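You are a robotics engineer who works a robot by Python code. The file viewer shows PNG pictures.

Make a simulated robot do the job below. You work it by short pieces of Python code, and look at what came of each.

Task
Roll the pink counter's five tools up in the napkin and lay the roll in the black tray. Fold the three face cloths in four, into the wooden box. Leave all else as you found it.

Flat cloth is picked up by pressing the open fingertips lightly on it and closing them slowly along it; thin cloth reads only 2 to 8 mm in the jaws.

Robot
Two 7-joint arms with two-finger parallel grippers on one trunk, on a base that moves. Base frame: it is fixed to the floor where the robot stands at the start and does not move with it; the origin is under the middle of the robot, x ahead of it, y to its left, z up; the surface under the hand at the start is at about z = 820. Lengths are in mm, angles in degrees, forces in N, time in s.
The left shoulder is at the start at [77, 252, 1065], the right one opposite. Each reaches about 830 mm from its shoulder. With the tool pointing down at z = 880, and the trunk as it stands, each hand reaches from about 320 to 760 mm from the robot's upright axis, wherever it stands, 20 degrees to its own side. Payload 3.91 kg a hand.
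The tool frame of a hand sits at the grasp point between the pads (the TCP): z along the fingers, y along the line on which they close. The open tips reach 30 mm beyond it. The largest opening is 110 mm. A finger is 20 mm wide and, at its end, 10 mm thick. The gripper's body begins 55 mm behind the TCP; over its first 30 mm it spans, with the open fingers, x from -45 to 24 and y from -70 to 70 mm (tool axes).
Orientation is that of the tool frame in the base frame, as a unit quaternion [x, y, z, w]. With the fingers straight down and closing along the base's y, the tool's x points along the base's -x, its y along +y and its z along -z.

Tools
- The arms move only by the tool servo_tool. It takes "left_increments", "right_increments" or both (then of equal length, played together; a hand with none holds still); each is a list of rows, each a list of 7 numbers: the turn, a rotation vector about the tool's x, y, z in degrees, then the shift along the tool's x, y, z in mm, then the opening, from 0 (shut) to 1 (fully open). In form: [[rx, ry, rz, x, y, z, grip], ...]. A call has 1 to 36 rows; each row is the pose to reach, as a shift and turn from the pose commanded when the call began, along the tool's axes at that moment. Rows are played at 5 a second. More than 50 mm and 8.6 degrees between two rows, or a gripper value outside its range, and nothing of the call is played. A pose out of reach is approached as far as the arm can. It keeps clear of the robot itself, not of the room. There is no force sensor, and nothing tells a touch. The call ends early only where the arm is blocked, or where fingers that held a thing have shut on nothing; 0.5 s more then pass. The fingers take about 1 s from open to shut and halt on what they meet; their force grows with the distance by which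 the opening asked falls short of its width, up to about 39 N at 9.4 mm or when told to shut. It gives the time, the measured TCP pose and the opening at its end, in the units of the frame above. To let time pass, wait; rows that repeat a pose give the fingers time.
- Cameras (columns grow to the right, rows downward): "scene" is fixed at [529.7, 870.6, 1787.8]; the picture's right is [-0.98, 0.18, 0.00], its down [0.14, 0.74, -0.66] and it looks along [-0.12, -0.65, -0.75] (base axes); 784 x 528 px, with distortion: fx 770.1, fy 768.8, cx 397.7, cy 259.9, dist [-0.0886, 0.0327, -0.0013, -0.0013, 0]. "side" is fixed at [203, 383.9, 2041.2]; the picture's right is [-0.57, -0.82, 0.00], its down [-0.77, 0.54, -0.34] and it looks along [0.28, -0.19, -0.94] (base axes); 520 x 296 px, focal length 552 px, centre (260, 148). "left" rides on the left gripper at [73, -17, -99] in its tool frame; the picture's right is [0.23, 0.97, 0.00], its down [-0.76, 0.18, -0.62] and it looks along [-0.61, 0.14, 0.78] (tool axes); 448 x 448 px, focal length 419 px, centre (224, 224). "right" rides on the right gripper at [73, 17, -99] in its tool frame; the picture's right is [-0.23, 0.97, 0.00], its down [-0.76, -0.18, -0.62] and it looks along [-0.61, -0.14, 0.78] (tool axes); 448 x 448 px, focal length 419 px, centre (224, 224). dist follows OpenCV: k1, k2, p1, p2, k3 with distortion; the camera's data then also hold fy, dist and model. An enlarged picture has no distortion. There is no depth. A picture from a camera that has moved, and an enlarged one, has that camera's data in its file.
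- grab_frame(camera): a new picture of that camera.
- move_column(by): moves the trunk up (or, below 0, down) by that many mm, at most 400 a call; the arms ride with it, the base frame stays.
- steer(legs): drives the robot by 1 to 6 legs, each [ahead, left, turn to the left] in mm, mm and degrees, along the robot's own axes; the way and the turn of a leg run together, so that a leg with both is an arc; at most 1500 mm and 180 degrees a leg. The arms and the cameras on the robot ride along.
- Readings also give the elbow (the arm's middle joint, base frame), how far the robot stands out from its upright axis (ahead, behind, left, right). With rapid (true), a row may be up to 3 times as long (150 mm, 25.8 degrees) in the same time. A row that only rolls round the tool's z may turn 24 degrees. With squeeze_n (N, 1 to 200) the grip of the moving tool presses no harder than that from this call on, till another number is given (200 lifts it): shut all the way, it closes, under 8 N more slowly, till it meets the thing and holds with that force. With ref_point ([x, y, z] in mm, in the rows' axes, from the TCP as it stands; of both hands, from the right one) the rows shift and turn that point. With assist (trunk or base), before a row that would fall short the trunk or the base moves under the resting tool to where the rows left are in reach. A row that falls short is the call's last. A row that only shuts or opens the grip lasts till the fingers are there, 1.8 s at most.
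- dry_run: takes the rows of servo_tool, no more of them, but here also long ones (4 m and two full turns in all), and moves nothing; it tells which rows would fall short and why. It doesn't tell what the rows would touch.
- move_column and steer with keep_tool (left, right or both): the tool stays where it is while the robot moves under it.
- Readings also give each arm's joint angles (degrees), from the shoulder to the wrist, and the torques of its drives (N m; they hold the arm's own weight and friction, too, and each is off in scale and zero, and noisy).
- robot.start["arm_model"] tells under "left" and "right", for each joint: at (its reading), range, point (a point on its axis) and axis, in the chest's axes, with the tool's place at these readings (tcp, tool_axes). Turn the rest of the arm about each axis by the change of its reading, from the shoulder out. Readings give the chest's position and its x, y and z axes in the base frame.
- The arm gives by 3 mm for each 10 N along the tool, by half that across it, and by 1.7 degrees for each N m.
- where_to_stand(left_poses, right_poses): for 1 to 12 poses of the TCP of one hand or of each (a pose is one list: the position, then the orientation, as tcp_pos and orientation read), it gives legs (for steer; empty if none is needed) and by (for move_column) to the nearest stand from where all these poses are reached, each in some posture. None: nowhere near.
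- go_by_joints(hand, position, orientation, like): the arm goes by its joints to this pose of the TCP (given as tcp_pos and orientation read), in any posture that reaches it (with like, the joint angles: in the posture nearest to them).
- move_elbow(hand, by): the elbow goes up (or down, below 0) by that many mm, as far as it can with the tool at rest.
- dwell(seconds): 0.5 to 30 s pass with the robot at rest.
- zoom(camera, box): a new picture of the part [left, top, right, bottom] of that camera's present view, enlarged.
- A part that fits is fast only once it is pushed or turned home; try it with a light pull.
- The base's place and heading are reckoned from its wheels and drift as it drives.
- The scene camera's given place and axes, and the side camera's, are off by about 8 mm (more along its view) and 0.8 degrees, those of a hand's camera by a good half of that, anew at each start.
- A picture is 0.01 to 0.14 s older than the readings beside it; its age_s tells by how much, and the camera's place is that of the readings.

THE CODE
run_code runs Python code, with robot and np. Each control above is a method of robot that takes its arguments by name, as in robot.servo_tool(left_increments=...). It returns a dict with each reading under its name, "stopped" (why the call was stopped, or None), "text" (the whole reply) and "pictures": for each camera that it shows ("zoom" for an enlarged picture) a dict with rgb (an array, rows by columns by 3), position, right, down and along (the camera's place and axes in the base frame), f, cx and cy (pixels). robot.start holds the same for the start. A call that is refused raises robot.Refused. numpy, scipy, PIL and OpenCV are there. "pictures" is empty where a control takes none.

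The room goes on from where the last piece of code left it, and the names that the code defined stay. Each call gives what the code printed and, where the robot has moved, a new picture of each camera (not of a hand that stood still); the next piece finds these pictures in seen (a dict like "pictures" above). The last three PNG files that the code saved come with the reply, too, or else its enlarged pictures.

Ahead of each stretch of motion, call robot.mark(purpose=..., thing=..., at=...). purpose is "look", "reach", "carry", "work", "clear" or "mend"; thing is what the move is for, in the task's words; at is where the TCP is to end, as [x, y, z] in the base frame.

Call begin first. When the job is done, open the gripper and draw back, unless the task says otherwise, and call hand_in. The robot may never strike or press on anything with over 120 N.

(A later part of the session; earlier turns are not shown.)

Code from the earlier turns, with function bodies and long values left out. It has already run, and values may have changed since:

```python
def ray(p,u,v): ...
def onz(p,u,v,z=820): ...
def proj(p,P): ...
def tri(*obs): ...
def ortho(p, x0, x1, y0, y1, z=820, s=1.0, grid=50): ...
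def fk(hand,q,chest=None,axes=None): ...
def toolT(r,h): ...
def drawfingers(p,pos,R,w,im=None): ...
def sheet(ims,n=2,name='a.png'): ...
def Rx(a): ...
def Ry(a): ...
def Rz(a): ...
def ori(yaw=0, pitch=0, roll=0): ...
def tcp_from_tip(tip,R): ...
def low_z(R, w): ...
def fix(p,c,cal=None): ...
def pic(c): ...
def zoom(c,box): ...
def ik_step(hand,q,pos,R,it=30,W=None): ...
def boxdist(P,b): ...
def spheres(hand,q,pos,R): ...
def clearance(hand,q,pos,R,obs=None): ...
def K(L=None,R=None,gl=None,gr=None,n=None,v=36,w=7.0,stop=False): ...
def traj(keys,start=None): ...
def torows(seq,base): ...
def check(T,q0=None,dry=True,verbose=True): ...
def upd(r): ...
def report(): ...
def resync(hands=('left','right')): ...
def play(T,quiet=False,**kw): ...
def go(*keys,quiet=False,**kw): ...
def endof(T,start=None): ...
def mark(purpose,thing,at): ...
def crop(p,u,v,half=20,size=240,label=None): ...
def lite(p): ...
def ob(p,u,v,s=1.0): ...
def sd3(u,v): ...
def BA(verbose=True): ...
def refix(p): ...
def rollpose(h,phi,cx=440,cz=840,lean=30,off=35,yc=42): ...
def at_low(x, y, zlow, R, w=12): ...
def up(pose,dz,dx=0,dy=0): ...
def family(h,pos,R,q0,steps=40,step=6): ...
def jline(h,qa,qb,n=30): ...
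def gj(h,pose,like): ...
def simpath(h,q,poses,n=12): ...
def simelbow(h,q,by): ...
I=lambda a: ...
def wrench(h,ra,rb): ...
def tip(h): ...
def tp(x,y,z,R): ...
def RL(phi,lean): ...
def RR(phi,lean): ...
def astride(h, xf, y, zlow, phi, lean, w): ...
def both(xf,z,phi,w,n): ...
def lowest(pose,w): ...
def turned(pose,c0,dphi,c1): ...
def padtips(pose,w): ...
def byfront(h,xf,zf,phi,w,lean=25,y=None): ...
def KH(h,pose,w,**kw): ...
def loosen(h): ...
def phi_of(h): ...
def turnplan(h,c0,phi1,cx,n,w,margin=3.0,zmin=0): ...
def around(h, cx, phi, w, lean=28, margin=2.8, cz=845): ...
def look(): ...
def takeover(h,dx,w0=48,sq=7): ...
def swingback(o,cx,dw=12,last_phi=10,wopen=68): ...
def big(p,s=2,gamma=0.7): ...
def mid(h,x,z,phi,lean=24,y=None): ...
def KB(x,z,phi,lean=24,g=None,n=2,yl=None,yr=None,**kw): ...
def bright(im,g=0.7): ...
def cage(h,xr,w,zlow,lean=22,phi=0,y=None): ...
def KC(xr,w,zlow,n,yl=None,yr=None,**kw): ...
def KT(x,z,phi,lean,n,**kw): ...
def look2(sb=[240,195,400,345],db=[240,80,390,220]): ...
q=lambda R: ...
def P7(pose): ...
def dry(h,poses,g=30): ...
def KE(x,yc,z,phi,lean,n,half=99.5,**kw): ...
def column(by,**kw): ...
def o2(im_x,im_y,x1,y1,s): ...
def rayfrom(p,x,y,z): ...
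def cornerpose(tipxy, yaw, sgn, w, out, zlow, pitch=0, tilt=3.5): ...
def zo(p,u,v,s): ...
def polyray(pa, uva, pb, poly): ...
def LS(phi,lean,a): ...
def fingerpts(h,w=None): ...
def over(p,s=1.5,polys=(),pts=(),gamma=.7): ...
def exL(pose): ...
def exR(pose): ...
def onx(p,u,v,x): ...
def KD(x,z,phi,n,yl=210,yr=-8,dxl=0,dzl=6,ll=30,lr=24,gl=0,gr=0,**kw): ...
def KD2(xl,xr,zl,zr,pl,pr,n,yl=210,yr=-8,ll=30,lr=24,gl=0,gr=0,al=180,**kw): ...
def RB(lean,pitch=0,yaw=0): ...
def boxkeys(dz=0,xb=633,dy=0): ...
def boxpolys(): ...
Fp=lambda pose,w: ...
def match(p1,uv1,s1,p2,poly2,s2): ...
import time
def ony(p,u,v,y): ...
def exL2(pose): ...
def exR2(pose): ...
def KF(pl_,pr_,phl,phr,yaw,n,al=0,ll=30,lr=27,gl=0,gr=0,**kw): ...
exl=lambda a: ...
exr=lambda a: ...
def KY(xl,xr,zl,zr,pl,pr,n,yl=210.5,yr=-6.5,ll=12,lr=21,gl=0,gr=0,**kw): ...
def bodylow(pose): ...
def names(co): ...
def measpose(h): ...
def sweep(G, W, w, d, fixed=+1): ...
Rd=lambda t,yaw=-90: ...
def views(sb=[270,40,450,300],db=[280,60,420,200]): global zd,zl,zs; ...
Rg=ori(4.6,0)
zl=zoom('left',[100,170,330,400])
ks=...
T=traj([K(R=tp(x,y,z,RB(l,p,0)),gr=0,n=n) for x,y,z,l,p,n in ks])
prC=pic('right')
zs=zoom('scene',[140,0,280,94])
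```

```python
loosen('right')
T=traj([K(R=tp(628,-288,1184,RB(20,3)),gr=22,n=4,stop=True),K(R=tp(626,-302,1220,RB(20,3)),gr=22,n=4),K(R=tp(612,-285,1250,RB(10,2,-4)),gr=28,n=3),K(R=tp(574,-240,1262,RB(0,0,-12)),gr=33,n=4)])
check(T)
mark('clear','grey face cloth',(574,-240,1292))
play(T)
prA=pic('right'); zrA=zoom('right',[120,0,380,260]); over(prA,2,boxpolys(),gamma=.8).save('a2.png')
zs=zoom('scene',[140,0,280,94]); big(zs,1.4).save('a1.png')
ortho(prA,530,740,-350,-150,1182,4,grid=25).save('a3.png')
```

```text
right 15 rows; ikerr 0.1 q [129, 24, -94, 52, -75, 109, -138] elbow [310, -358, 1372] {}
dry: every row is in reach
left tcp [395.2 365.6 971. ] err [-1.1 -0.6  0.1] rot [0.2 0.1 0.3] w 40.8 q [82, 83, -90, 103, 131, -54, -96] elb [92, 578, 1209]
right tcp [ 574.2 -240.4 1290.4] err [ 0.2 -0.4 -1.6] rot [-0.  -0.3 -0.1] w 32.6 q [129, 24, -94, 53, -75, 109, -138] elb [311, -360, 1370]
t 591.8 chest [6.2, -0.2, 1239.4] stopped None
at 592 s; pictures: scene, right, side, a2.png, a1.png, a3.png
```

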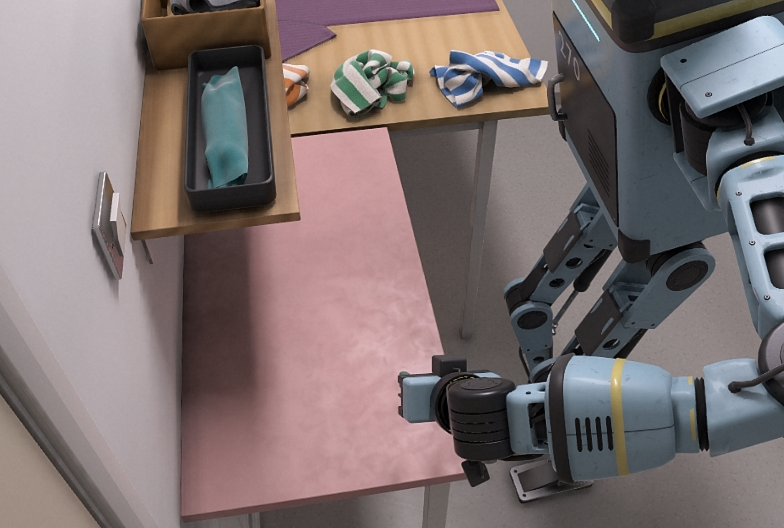

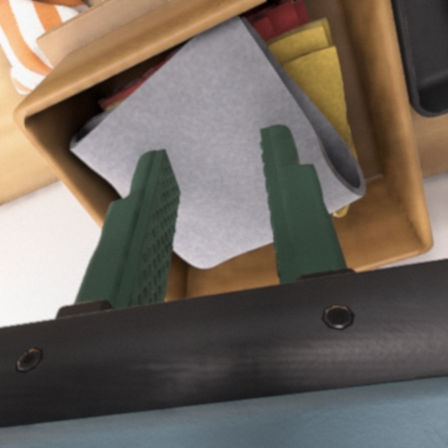

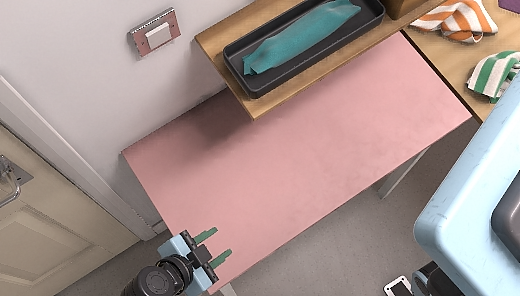

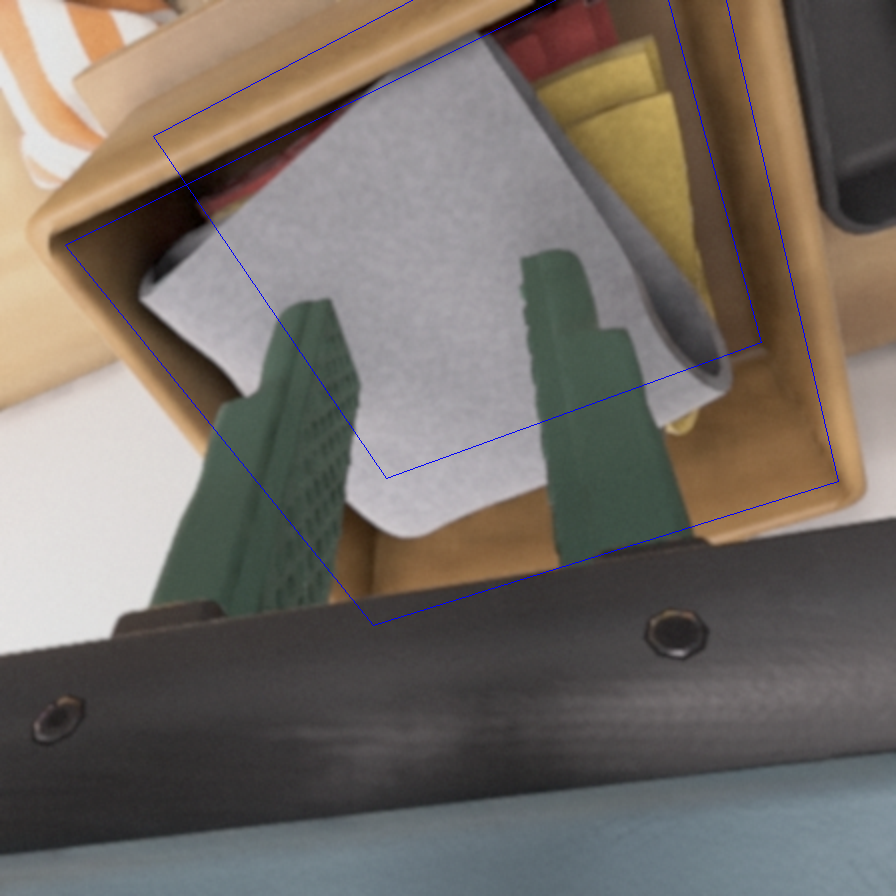

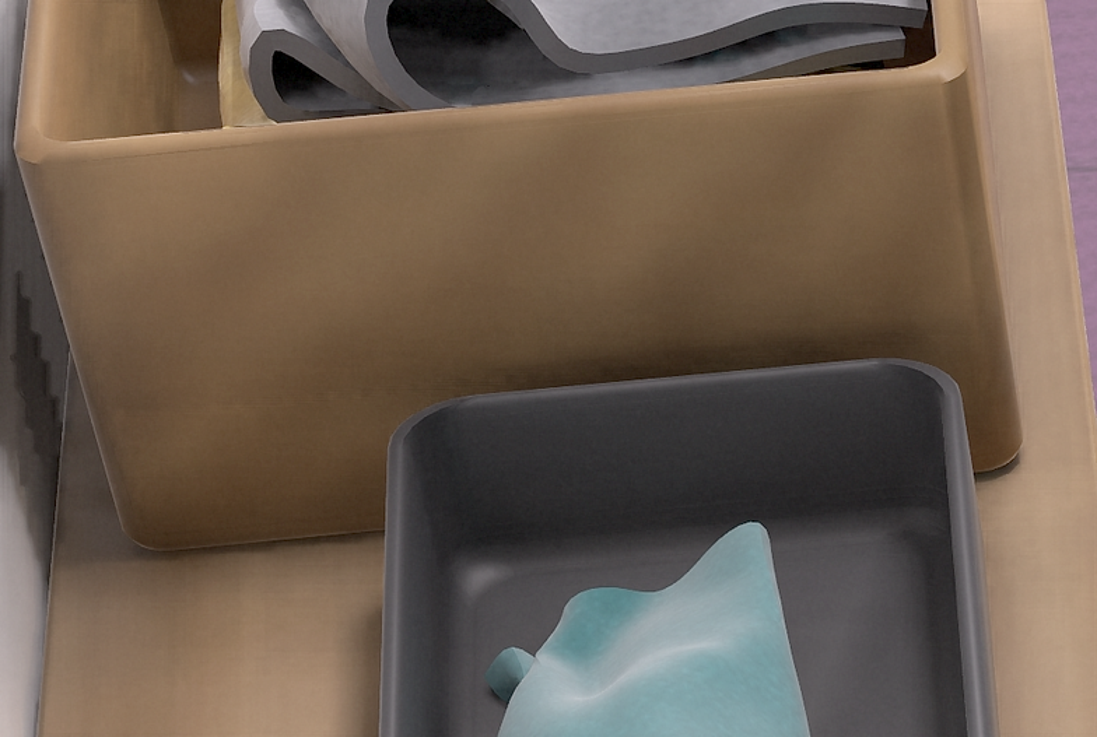

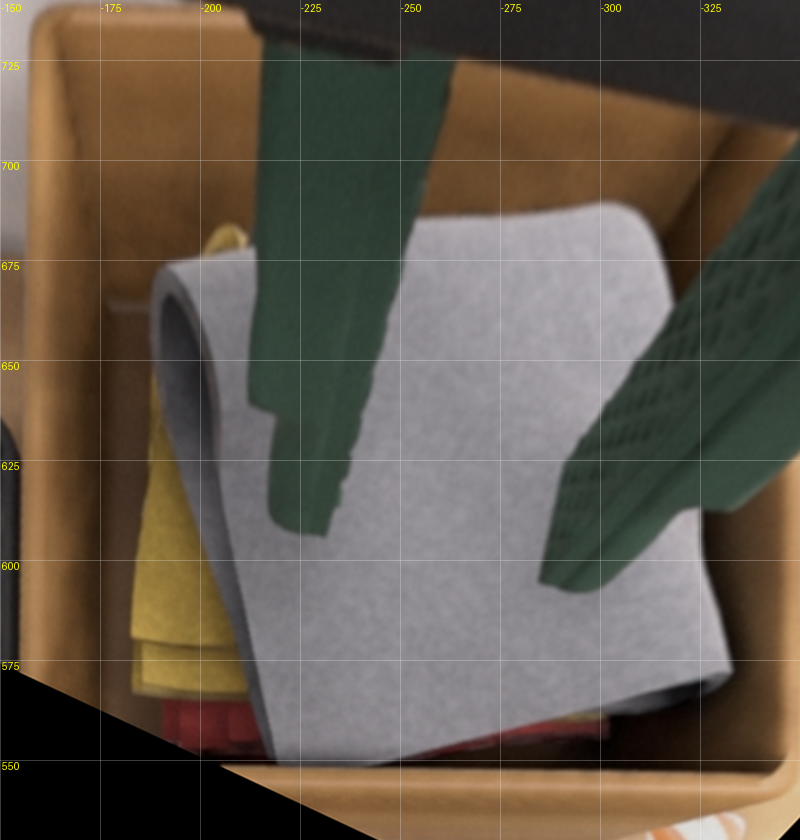

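```python
zs=zoom('scene',[160,0,270,50]); zrA=zoom('right',[200,0,420,240])
big(zs,2,.6).save('a1.png'); big(zrA,2.4,.6).save('a2.png')
zr2=zoom('right',[40,0,280,200]); big(zr2,2.4,.5).save('a3.png')
```

```text
at 592 s; pictures: a1.png, a2.png, a3.png
```

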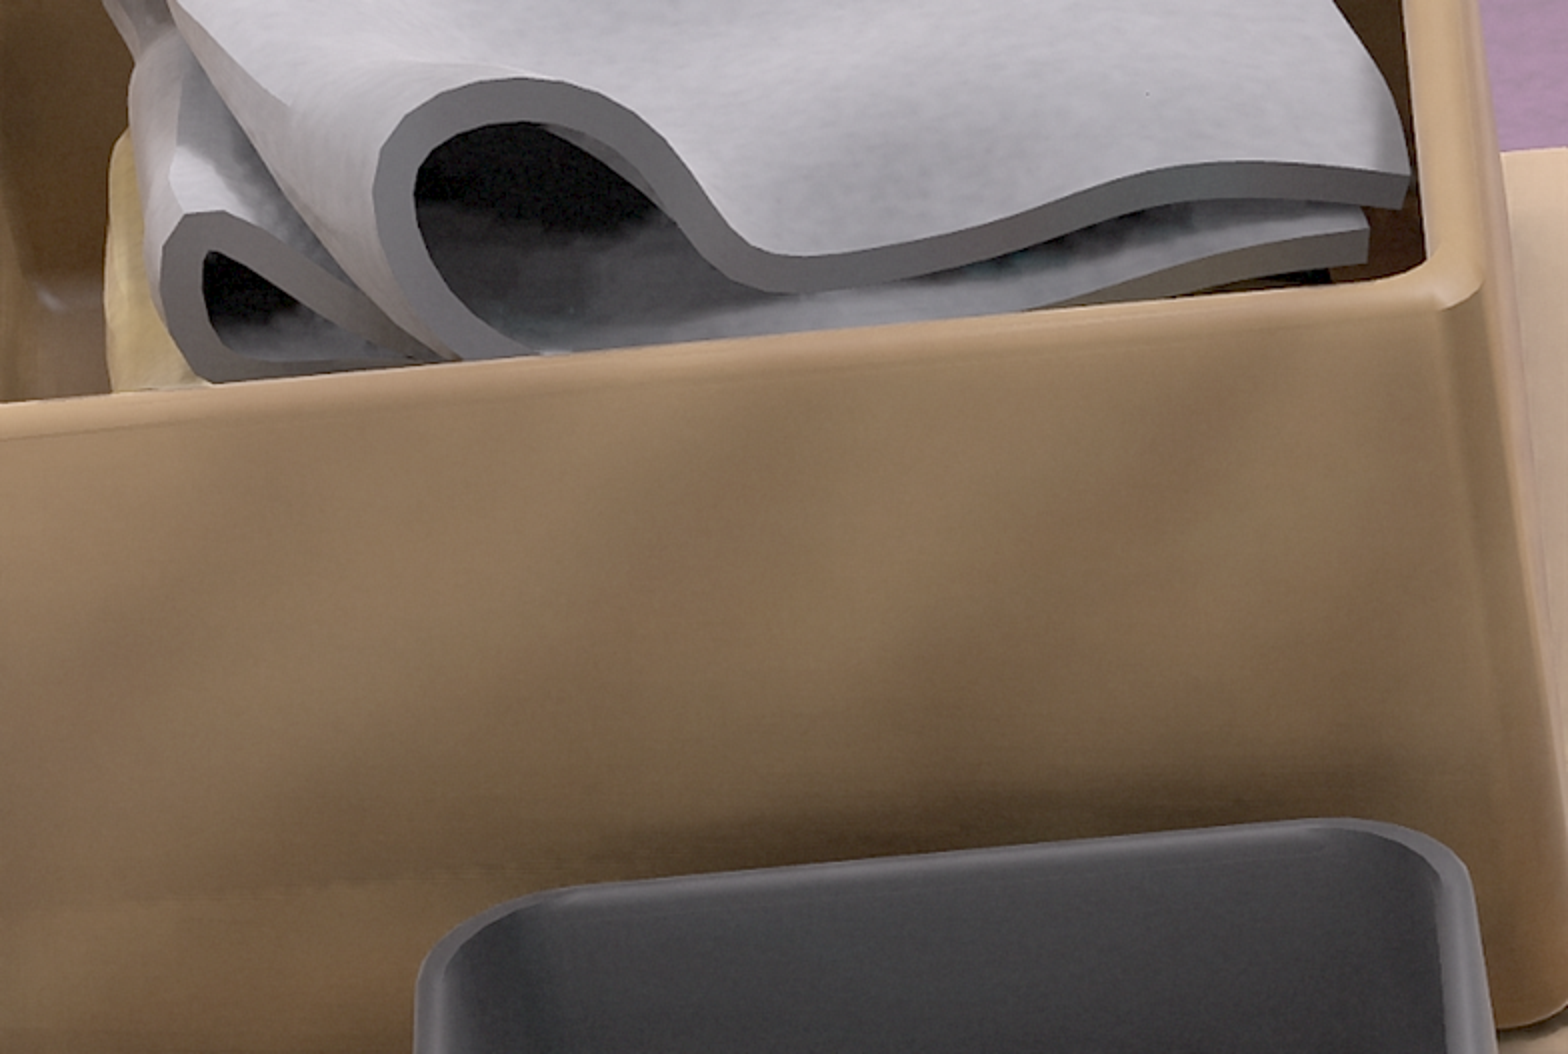

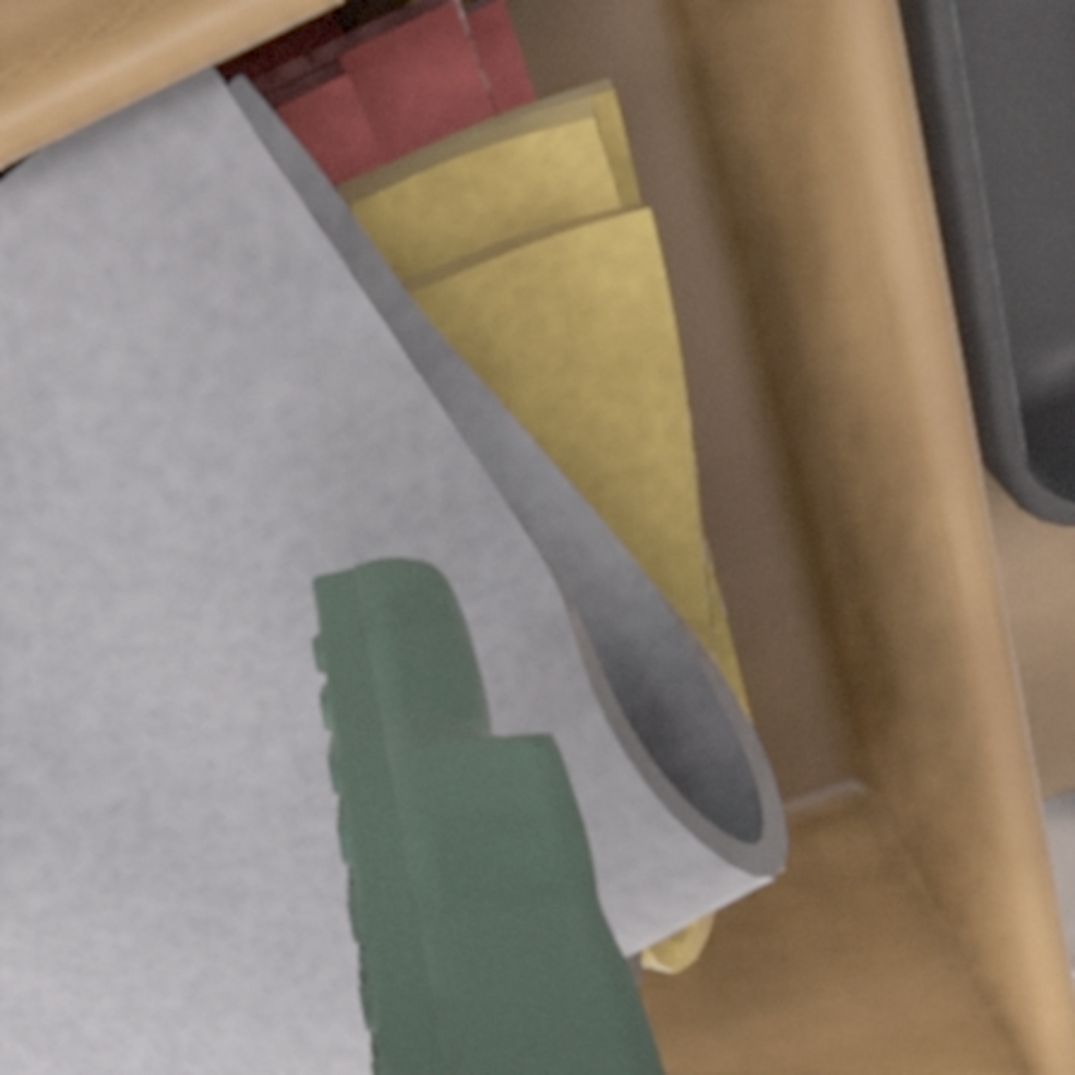

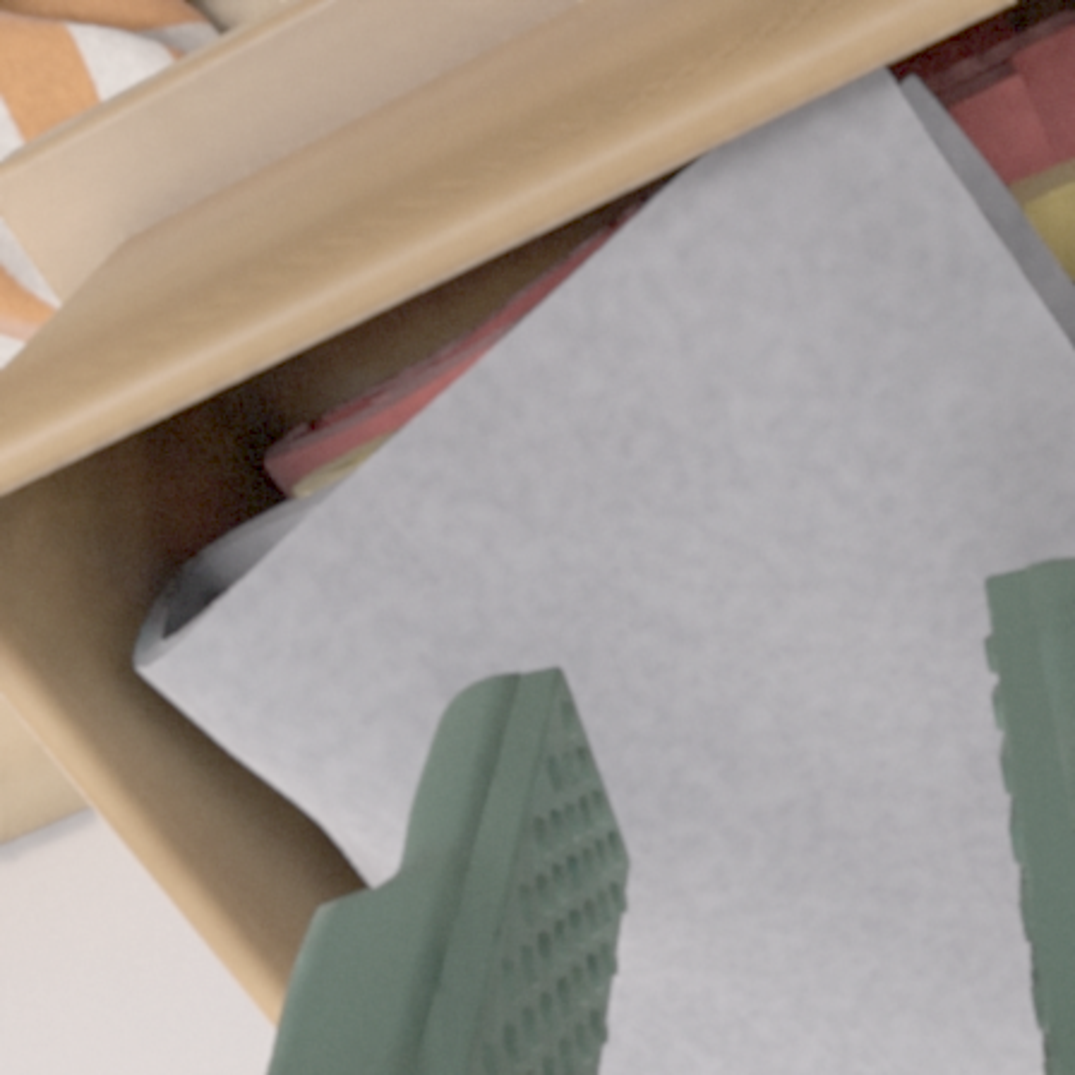

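```python
outl=[(205,50),(300,210),(420,380),(520,520),(572,620),(590,700),(640,785),(710,850),(765,880),(786,850),(778,780),(740,700),(690,625)]
for n,uv in [('L1 corner',(1409,176)),('L1 hump',(1220,161)),('L1 dip',(800,257)),('loop top',(525,78)),('nose',(373,200)),('loop low',(430,340))]:
    print(n,match(zs,uv,2,zrA,outl,2.4))
print('L2 corner',tri(zo(zs,1368,229,2),zo(zrA,243,75,2.4)))
for zz in (1165,1175,1185): print('lower nose',zz,onz(*zo(zs,160,290,2),zz),'yellow nose',onz(*zo(zs,105,300,2),zz-10), 'dark',onz(*zo(zs,1328,272,2),zz-5))
print('rim corner check',onz(*zo(zs,1425,268,2),1194))
print('2nd fold robot end',[onz(*zo(zr2,135,660,2.4),zz) for zz in (1180,1190,1200)])
```

```text
L1 corner (array([ 549.4, -219.7, 1175.5]), 0.2)
L1 hump (array([ 568.9, -216. , 1181.1]), 0.2)
L1 dip (array([ 614. , -205.9, 1179.9]), 0.0)
loop top (array([ 636.8, -189.6, 1211.6]), 0.0)
nose (array([ 655.8, -198.3, 1194.8]), 0.0)
loop low (array([ 653.8, -203.9, 1175.1]), 0.2)
L2 corner (array([ 553.8, -217.6, 1170.7]), [0.6, 0.6])
lower nose 1165 [ 685.1 -237.2 1165. ] yellow nose [ 693.7 -254.1 1155. ] dark [ 559.7 -228.6 1160. ]
lower nose 1175 [ 682.5 -219.3 1175. ] yellow nose [ 691.  -236.1 1165. ] dark [ 559.1 -210.9 1170. ]
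lower nose 1185 [ 679.8 -201.3 1185. ] yellow nose [ 688.2 -218.2 1175. ] dark [ 558.5 -193.3 1180. ]
rim corner check [ 547.7 -167.6 1194. ]
2nd fold robot end [array([ 571.8, -333.1, 1180. ]), array([ 568.6, -327.1, 1190. ]), array([ 565.4, -321.2, 1200. ])]
at 592 s; pictures: none, as the robot has not moved
```

```python
Rq=RB(0,5,4)
T=traj([K(R=tp(628,-216,1232,Rq),gr=22,n=5),K(R=tp(636,-214,1204,Rq),gr=22,n=3),K(R=tp(646,-214,1186,Rq),gr=22,n=4)])
check(T)
mark('work','grey face cloth',tuple(T['right'][-1][0]))
play(T)
zs=zoom('scene',[160,0,270,50]); big(zs,1.6,.6).save('a1.png'); big(pic('right'),2,.7).save('a2.png')
```

```text
right 12 rows; ikerr 0.2 q [121, 14, -95, 37, -81, 98, -161] elbow [341, -306, 1331] {'wall': (48, 'body', 11)}
dry: every row is in reach
left tcp [395.1 365.8 971. ] err [-1.2 -0.4  0.1] rot [0.2 0.1 0.3] w 40.8 q [82, 83, -90, 103, 131, -54, -96] elb [92, 578, 1209]
right tcp [ 643.4 -213.8 1214.5] err [ 0.   0.4 -1.4] rot [ 0.1 -0.2  0. ] w 21.8 q [121, 15, -94, 38, -81, 98, -161] elb [341, -307, 1329]
t 594.4 chest [6.1, 0.1, 1239.5] stopped None
at 594 s; pictures: scene, right, side, a1.png, a2.png
```

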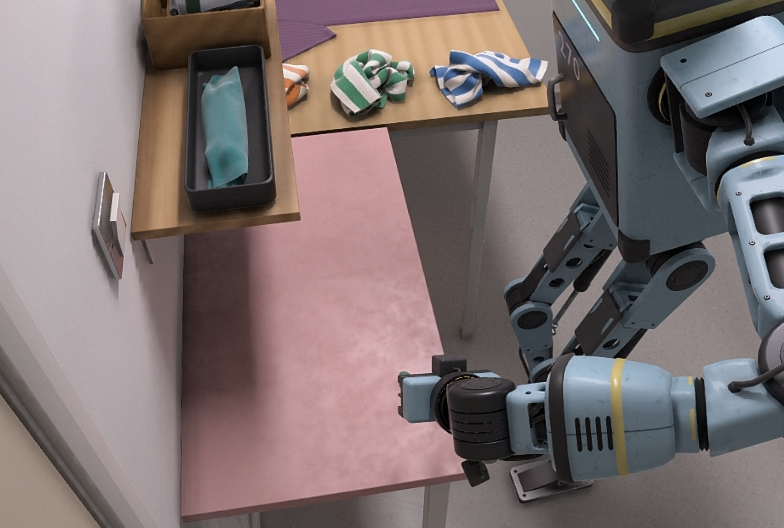

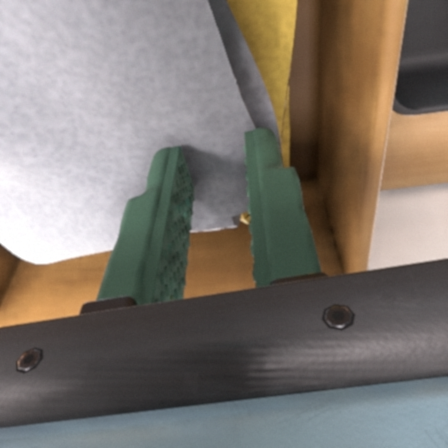

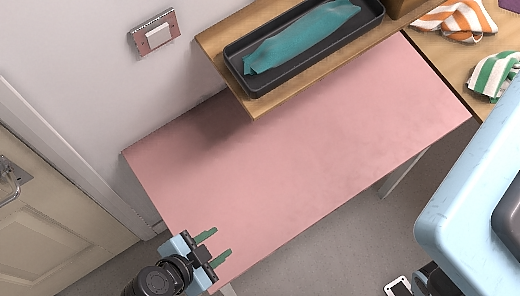

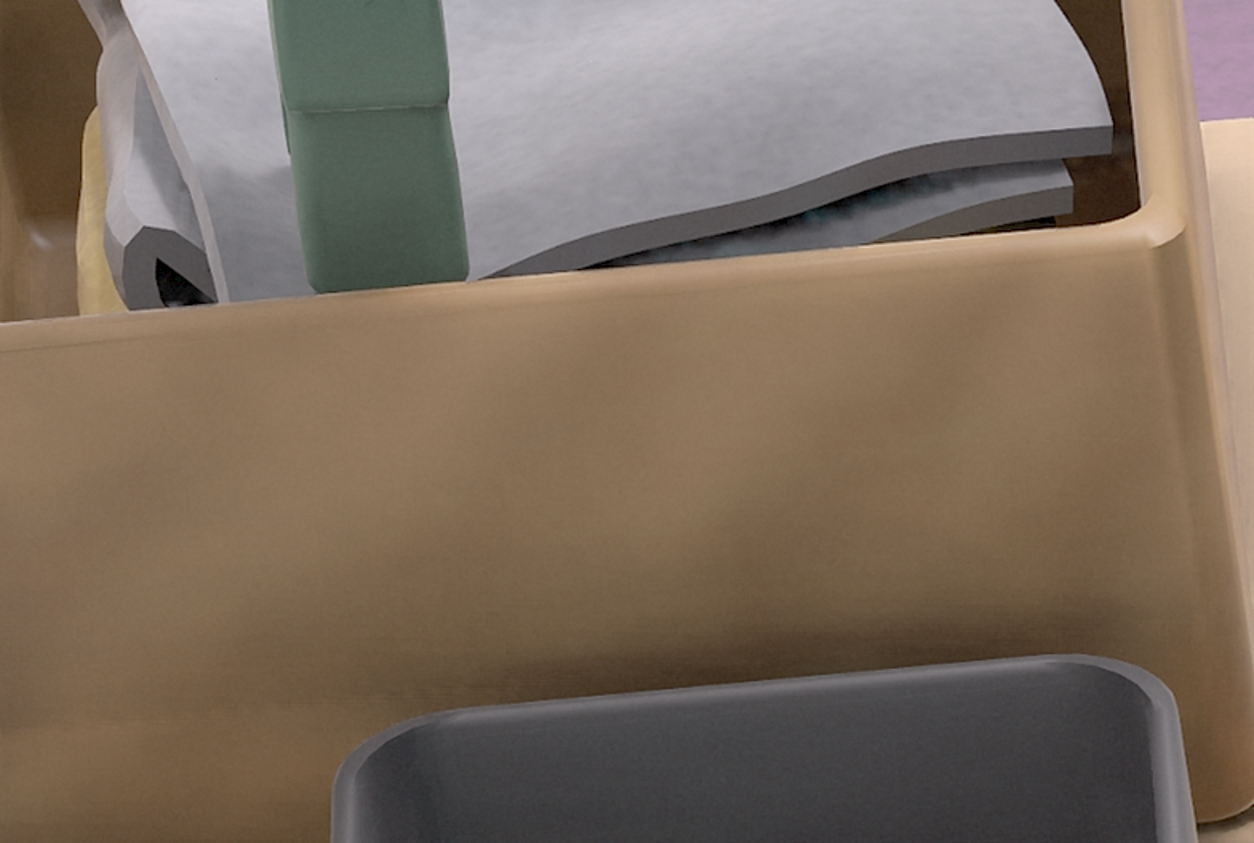

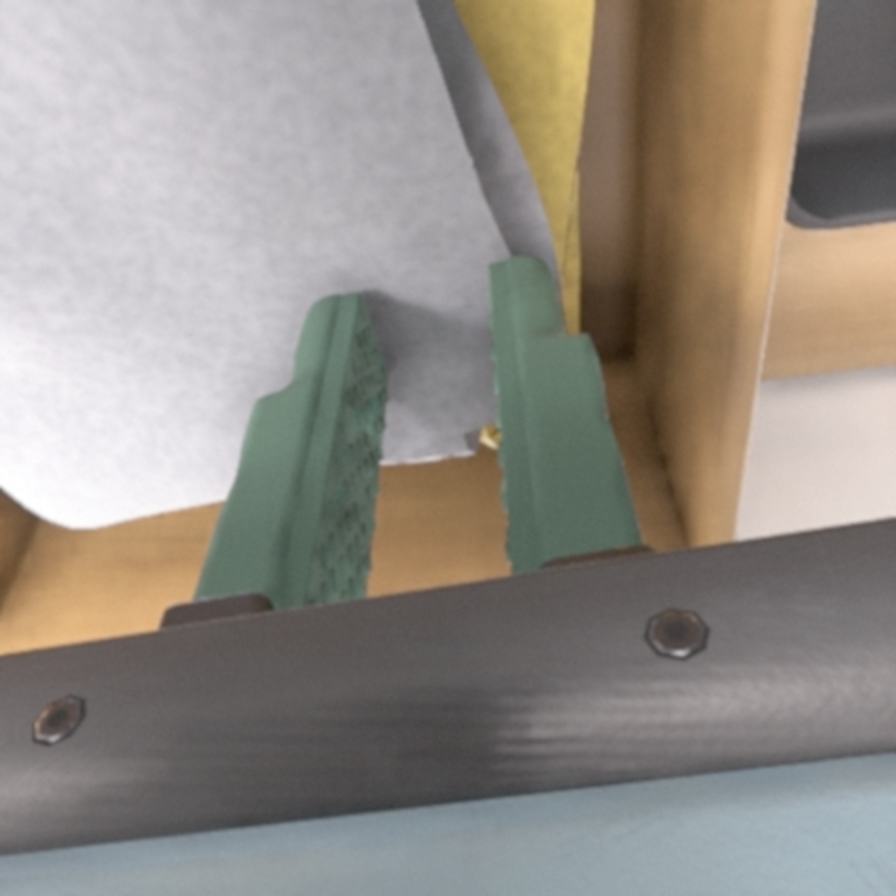

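```python
T=traj([K(R=tp(646,-214,1205,Rq),gr=22,n=4),K(R=tp(632,-200,1240,RB(-10,4,-8)),gr=36,n=3),K(R=tp(596,-178,1245,RB(-28,2,-25)),gr=60,n=5)])
check(T)
mark('clear','grey face cloth',tuple(T['right'][-1][0]))
play(T)
zs=zoom('scene',[160,0,270,50]); big(zs,1.6,.6).save('a1.png'); prB=pic('right'); big(prB,2,.6).save('a2.png')
print(prB['position'])
```

```text
right 12 rows; ikerr 0.1 q [131, 0, -114, 38, -81, 112, -128] elbow [326, -223, 1377] {'wall': (48, 'body', 0)}
dry: every row is in reach
left tcp [395.  365.9 970.9] err [-1.3 -0.3  0. ] rot [0.2 0.1 0.3] w 40.8 q [82, 83, -90, 103, 131, -54, -96] elb [92, 578, 1209]
right tcp [ 594.8 -162.7 1269.1] err [-0.3  0.8 -2.2] rot [-0.2 -0.2  0.1] w 60.5 q [129, 0, -109, 38, -86, 113, -127] elb [329, -227, 1371]
t 597.2 chest [5.8, 0.1, 1239.7] stopped None
[ 531.   -71.3 1333. ]
at 597 s; pictures: scene, right, side, a1.png, a2.png
```

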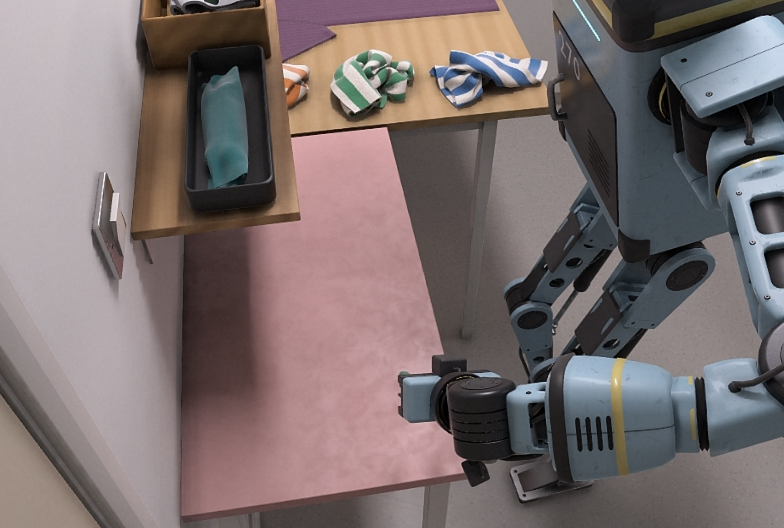

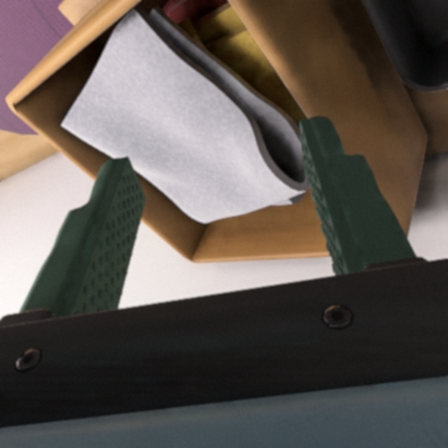

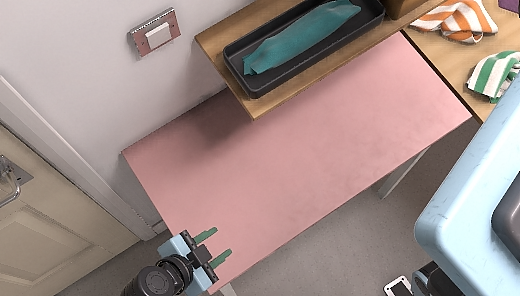

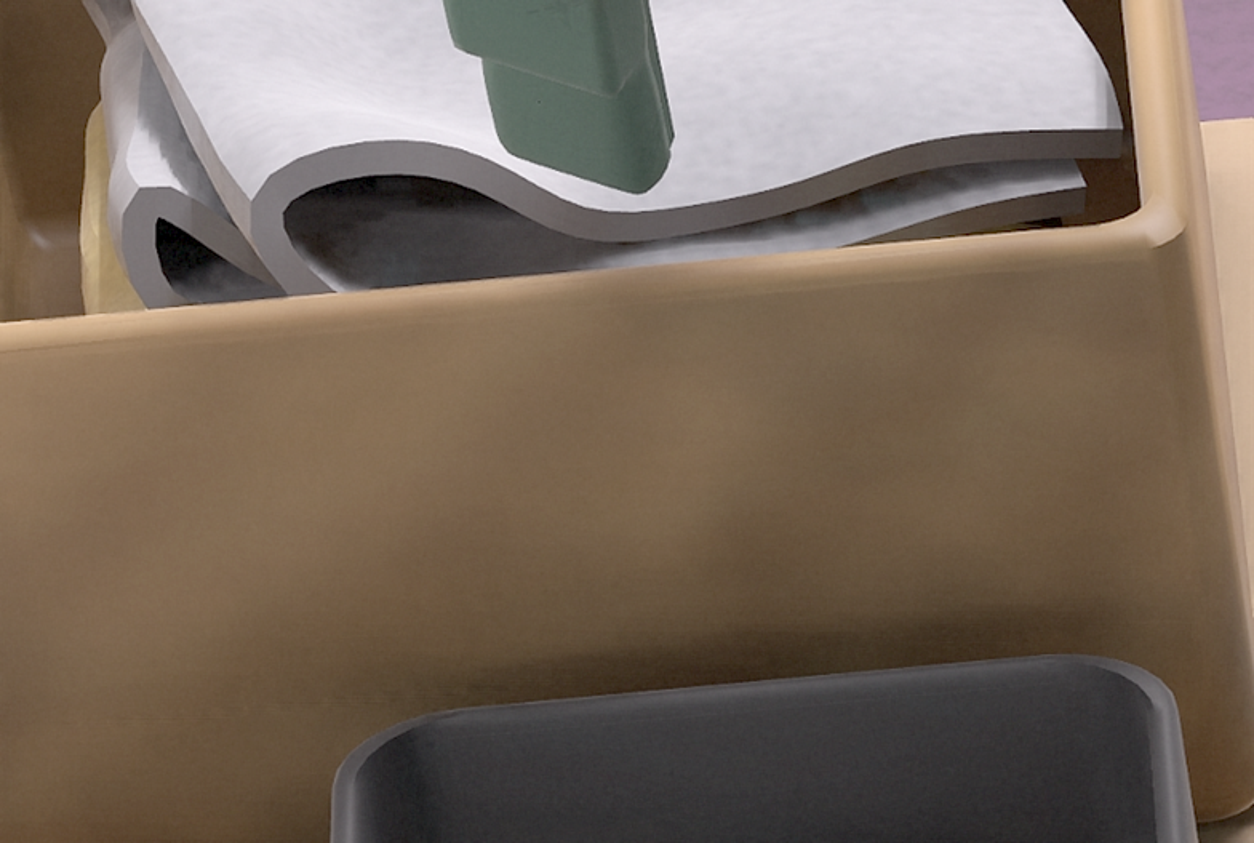

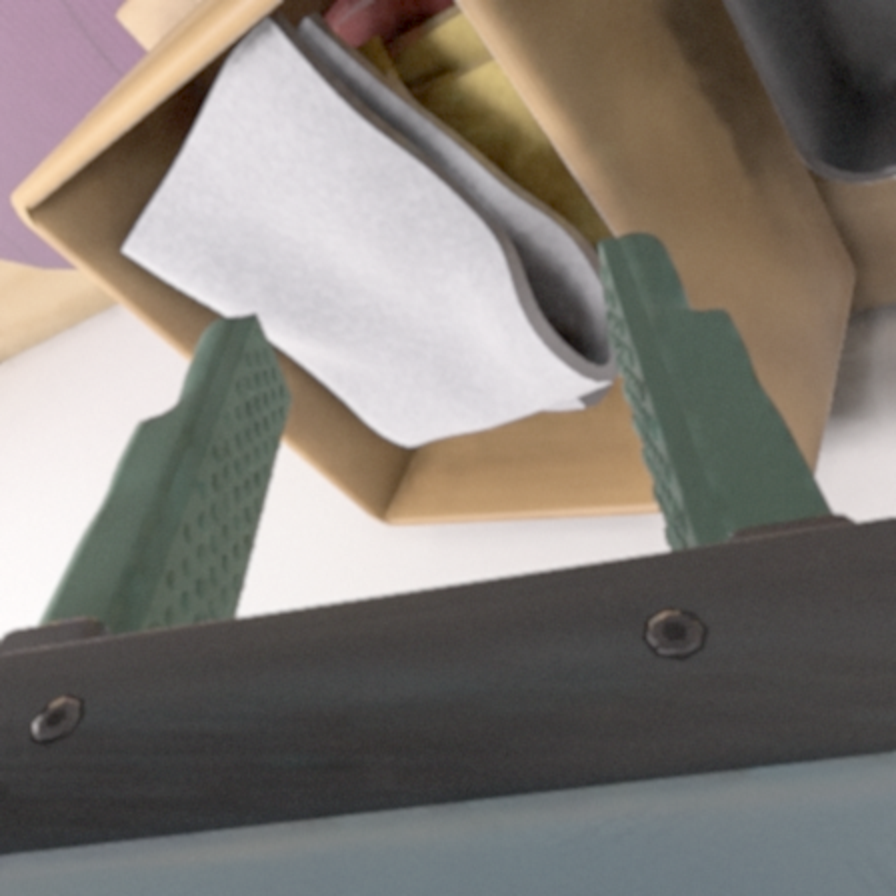

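```python
zrB=zoom('right',[120,0,220,100]); big(zrB,2.2,.45).save('a1.png')
zs2=zoom('scene',[228,8,264,32]); big(zs2,1.5,.4).save('a2.png')
zr3=zoom('right',[250,140,330,220]); big(zr3,2,.7).save('a3.png')
```

```text
at 597 s; pictures: a1.png, a2.png, a3.png
```

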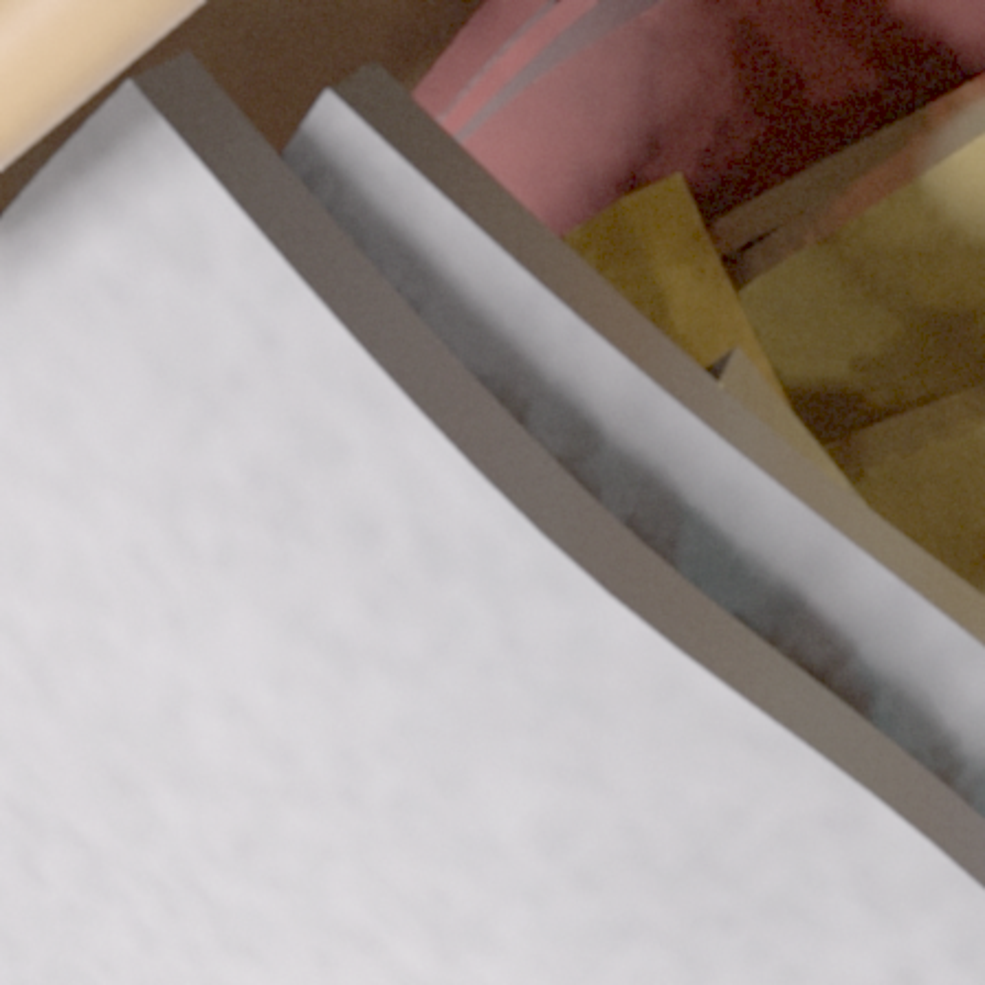

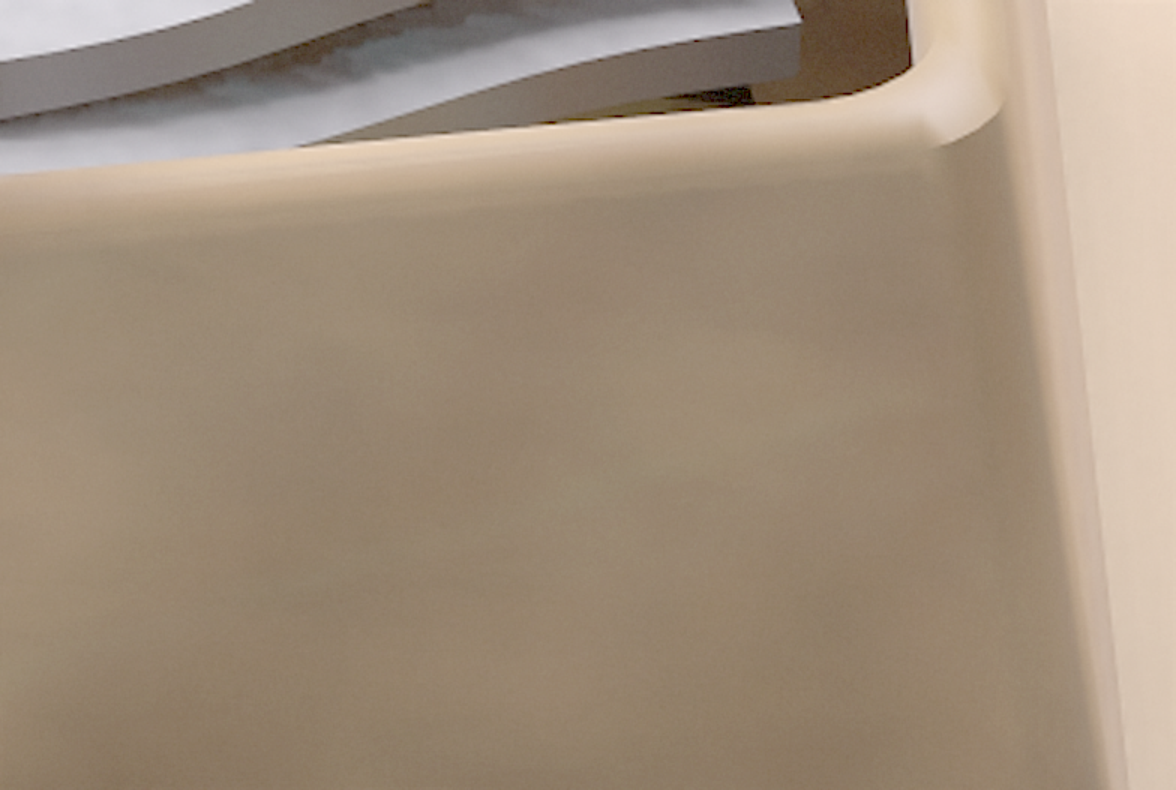

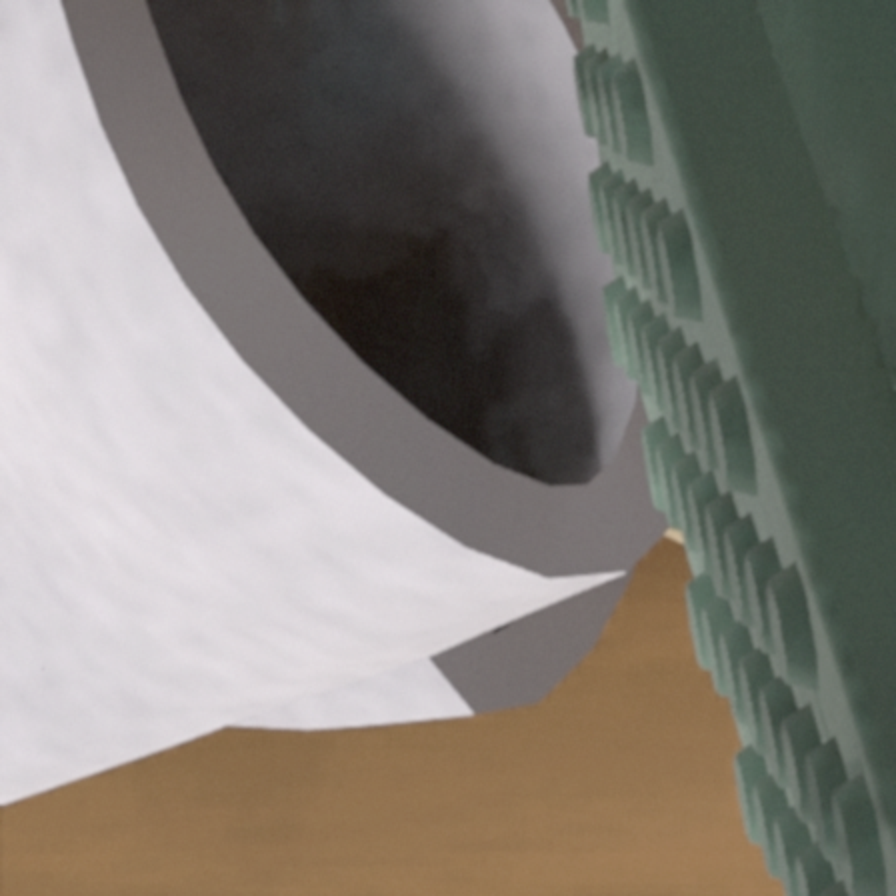

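```python
print('L1',tri(zo(zrB,130,78,2.2),zo(zs,1120,129,1.6)))
print('L2',tri(zo(zrB,328,88,2.2),zo(zs,1085,188,1.6)))
for zz in (1156,1162,1168): print(zz,'lower corner',onz(*zo(zrB,735,350,2.2),zz),'yellow L1',onz(*zo(zrB,681,172,2.2),zz-4))
print('lower nose',tri(zo(zr3,540,705,2),zo(zs,135,195,1.6)),'upper nose',tri(zo(zr3,625,572,2),zo(zs,252,205,1.6)))
outl=[(272,20),(330,85),(400,145),(470,205),(500,250),(515,305),(555,355),(600,380),(615,365)]
for uv in [(410,141),(630,210),(950,135)]: print(match(zs,uv,1.6,prB,outl,2))
print('fold ends',tri(zo(prB,123,248,2),zo(prA,140,297,2)),tri(zo(prB,410,447,2),zo(prA,410,537,2)))
```

```text
L1 (array([ 548.6, -232.1, 1170.1]), [1.7, 1.7])
L2 (array([ 554.8, -228.2, 1164. ]), [1.3, 1.3])
1156 lower corner [ 576.4 -224.7 1156. ] yellow L1 [ 568.6 -223.6 1152. ]
1162 lower corner [ 574.8 -219.5 1162. ] yellow L1 [ 567.3 -218.6 1158. ]
1168 lower corner [ 573.3 -214.3 1168. ] yellow L1 [ 566.1 -213.5 1164. ]
lower nose (array([ 680.5, -215.3, 1184.2]), [1.7, 1.7]) upper nose (array([ 663.7, -196.9, 1192.1]), [2.3, 2.3])
(array([ 642.7, -212.6, 1188.3]), 0.0)
(array([ 616.4, -216.8, 1173.3]), 0.0)
(array([ 572.8, -220.9, 1178. ]), 0.2)
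fold ends (array([ 568.7, -327.6, 1189.9]), [0.3, 0.3]) (array([ 686.2, -305. , 1184.9]), [0.2, 0.2])
at 597 s; pictures: none, as the robot has not moved
```

```python
known=[(563,-202,1144),(562,-190,1138),(588,-178,1156),(576,-181,1153),(569,-202,1162)]
over(prB,2,boxpolys()[:1],known,gamma=.5).save('a1.png')
zw=zoom('right',[140,0,270,130]); over(zw,2.2,boxpolys()[:1]+[[(588,-178,1156),(586,-215,1158)],[(576,-181,1153),(573,-215,1154)]],known,gamma=.45).save('a2.png')
over(zrA,2.2,[],known+[(567,-215,1160)],gamma=.6).save('a3.png')
```

```text
at 597 s; pictures: a1.png, a2.png, a3.png
```

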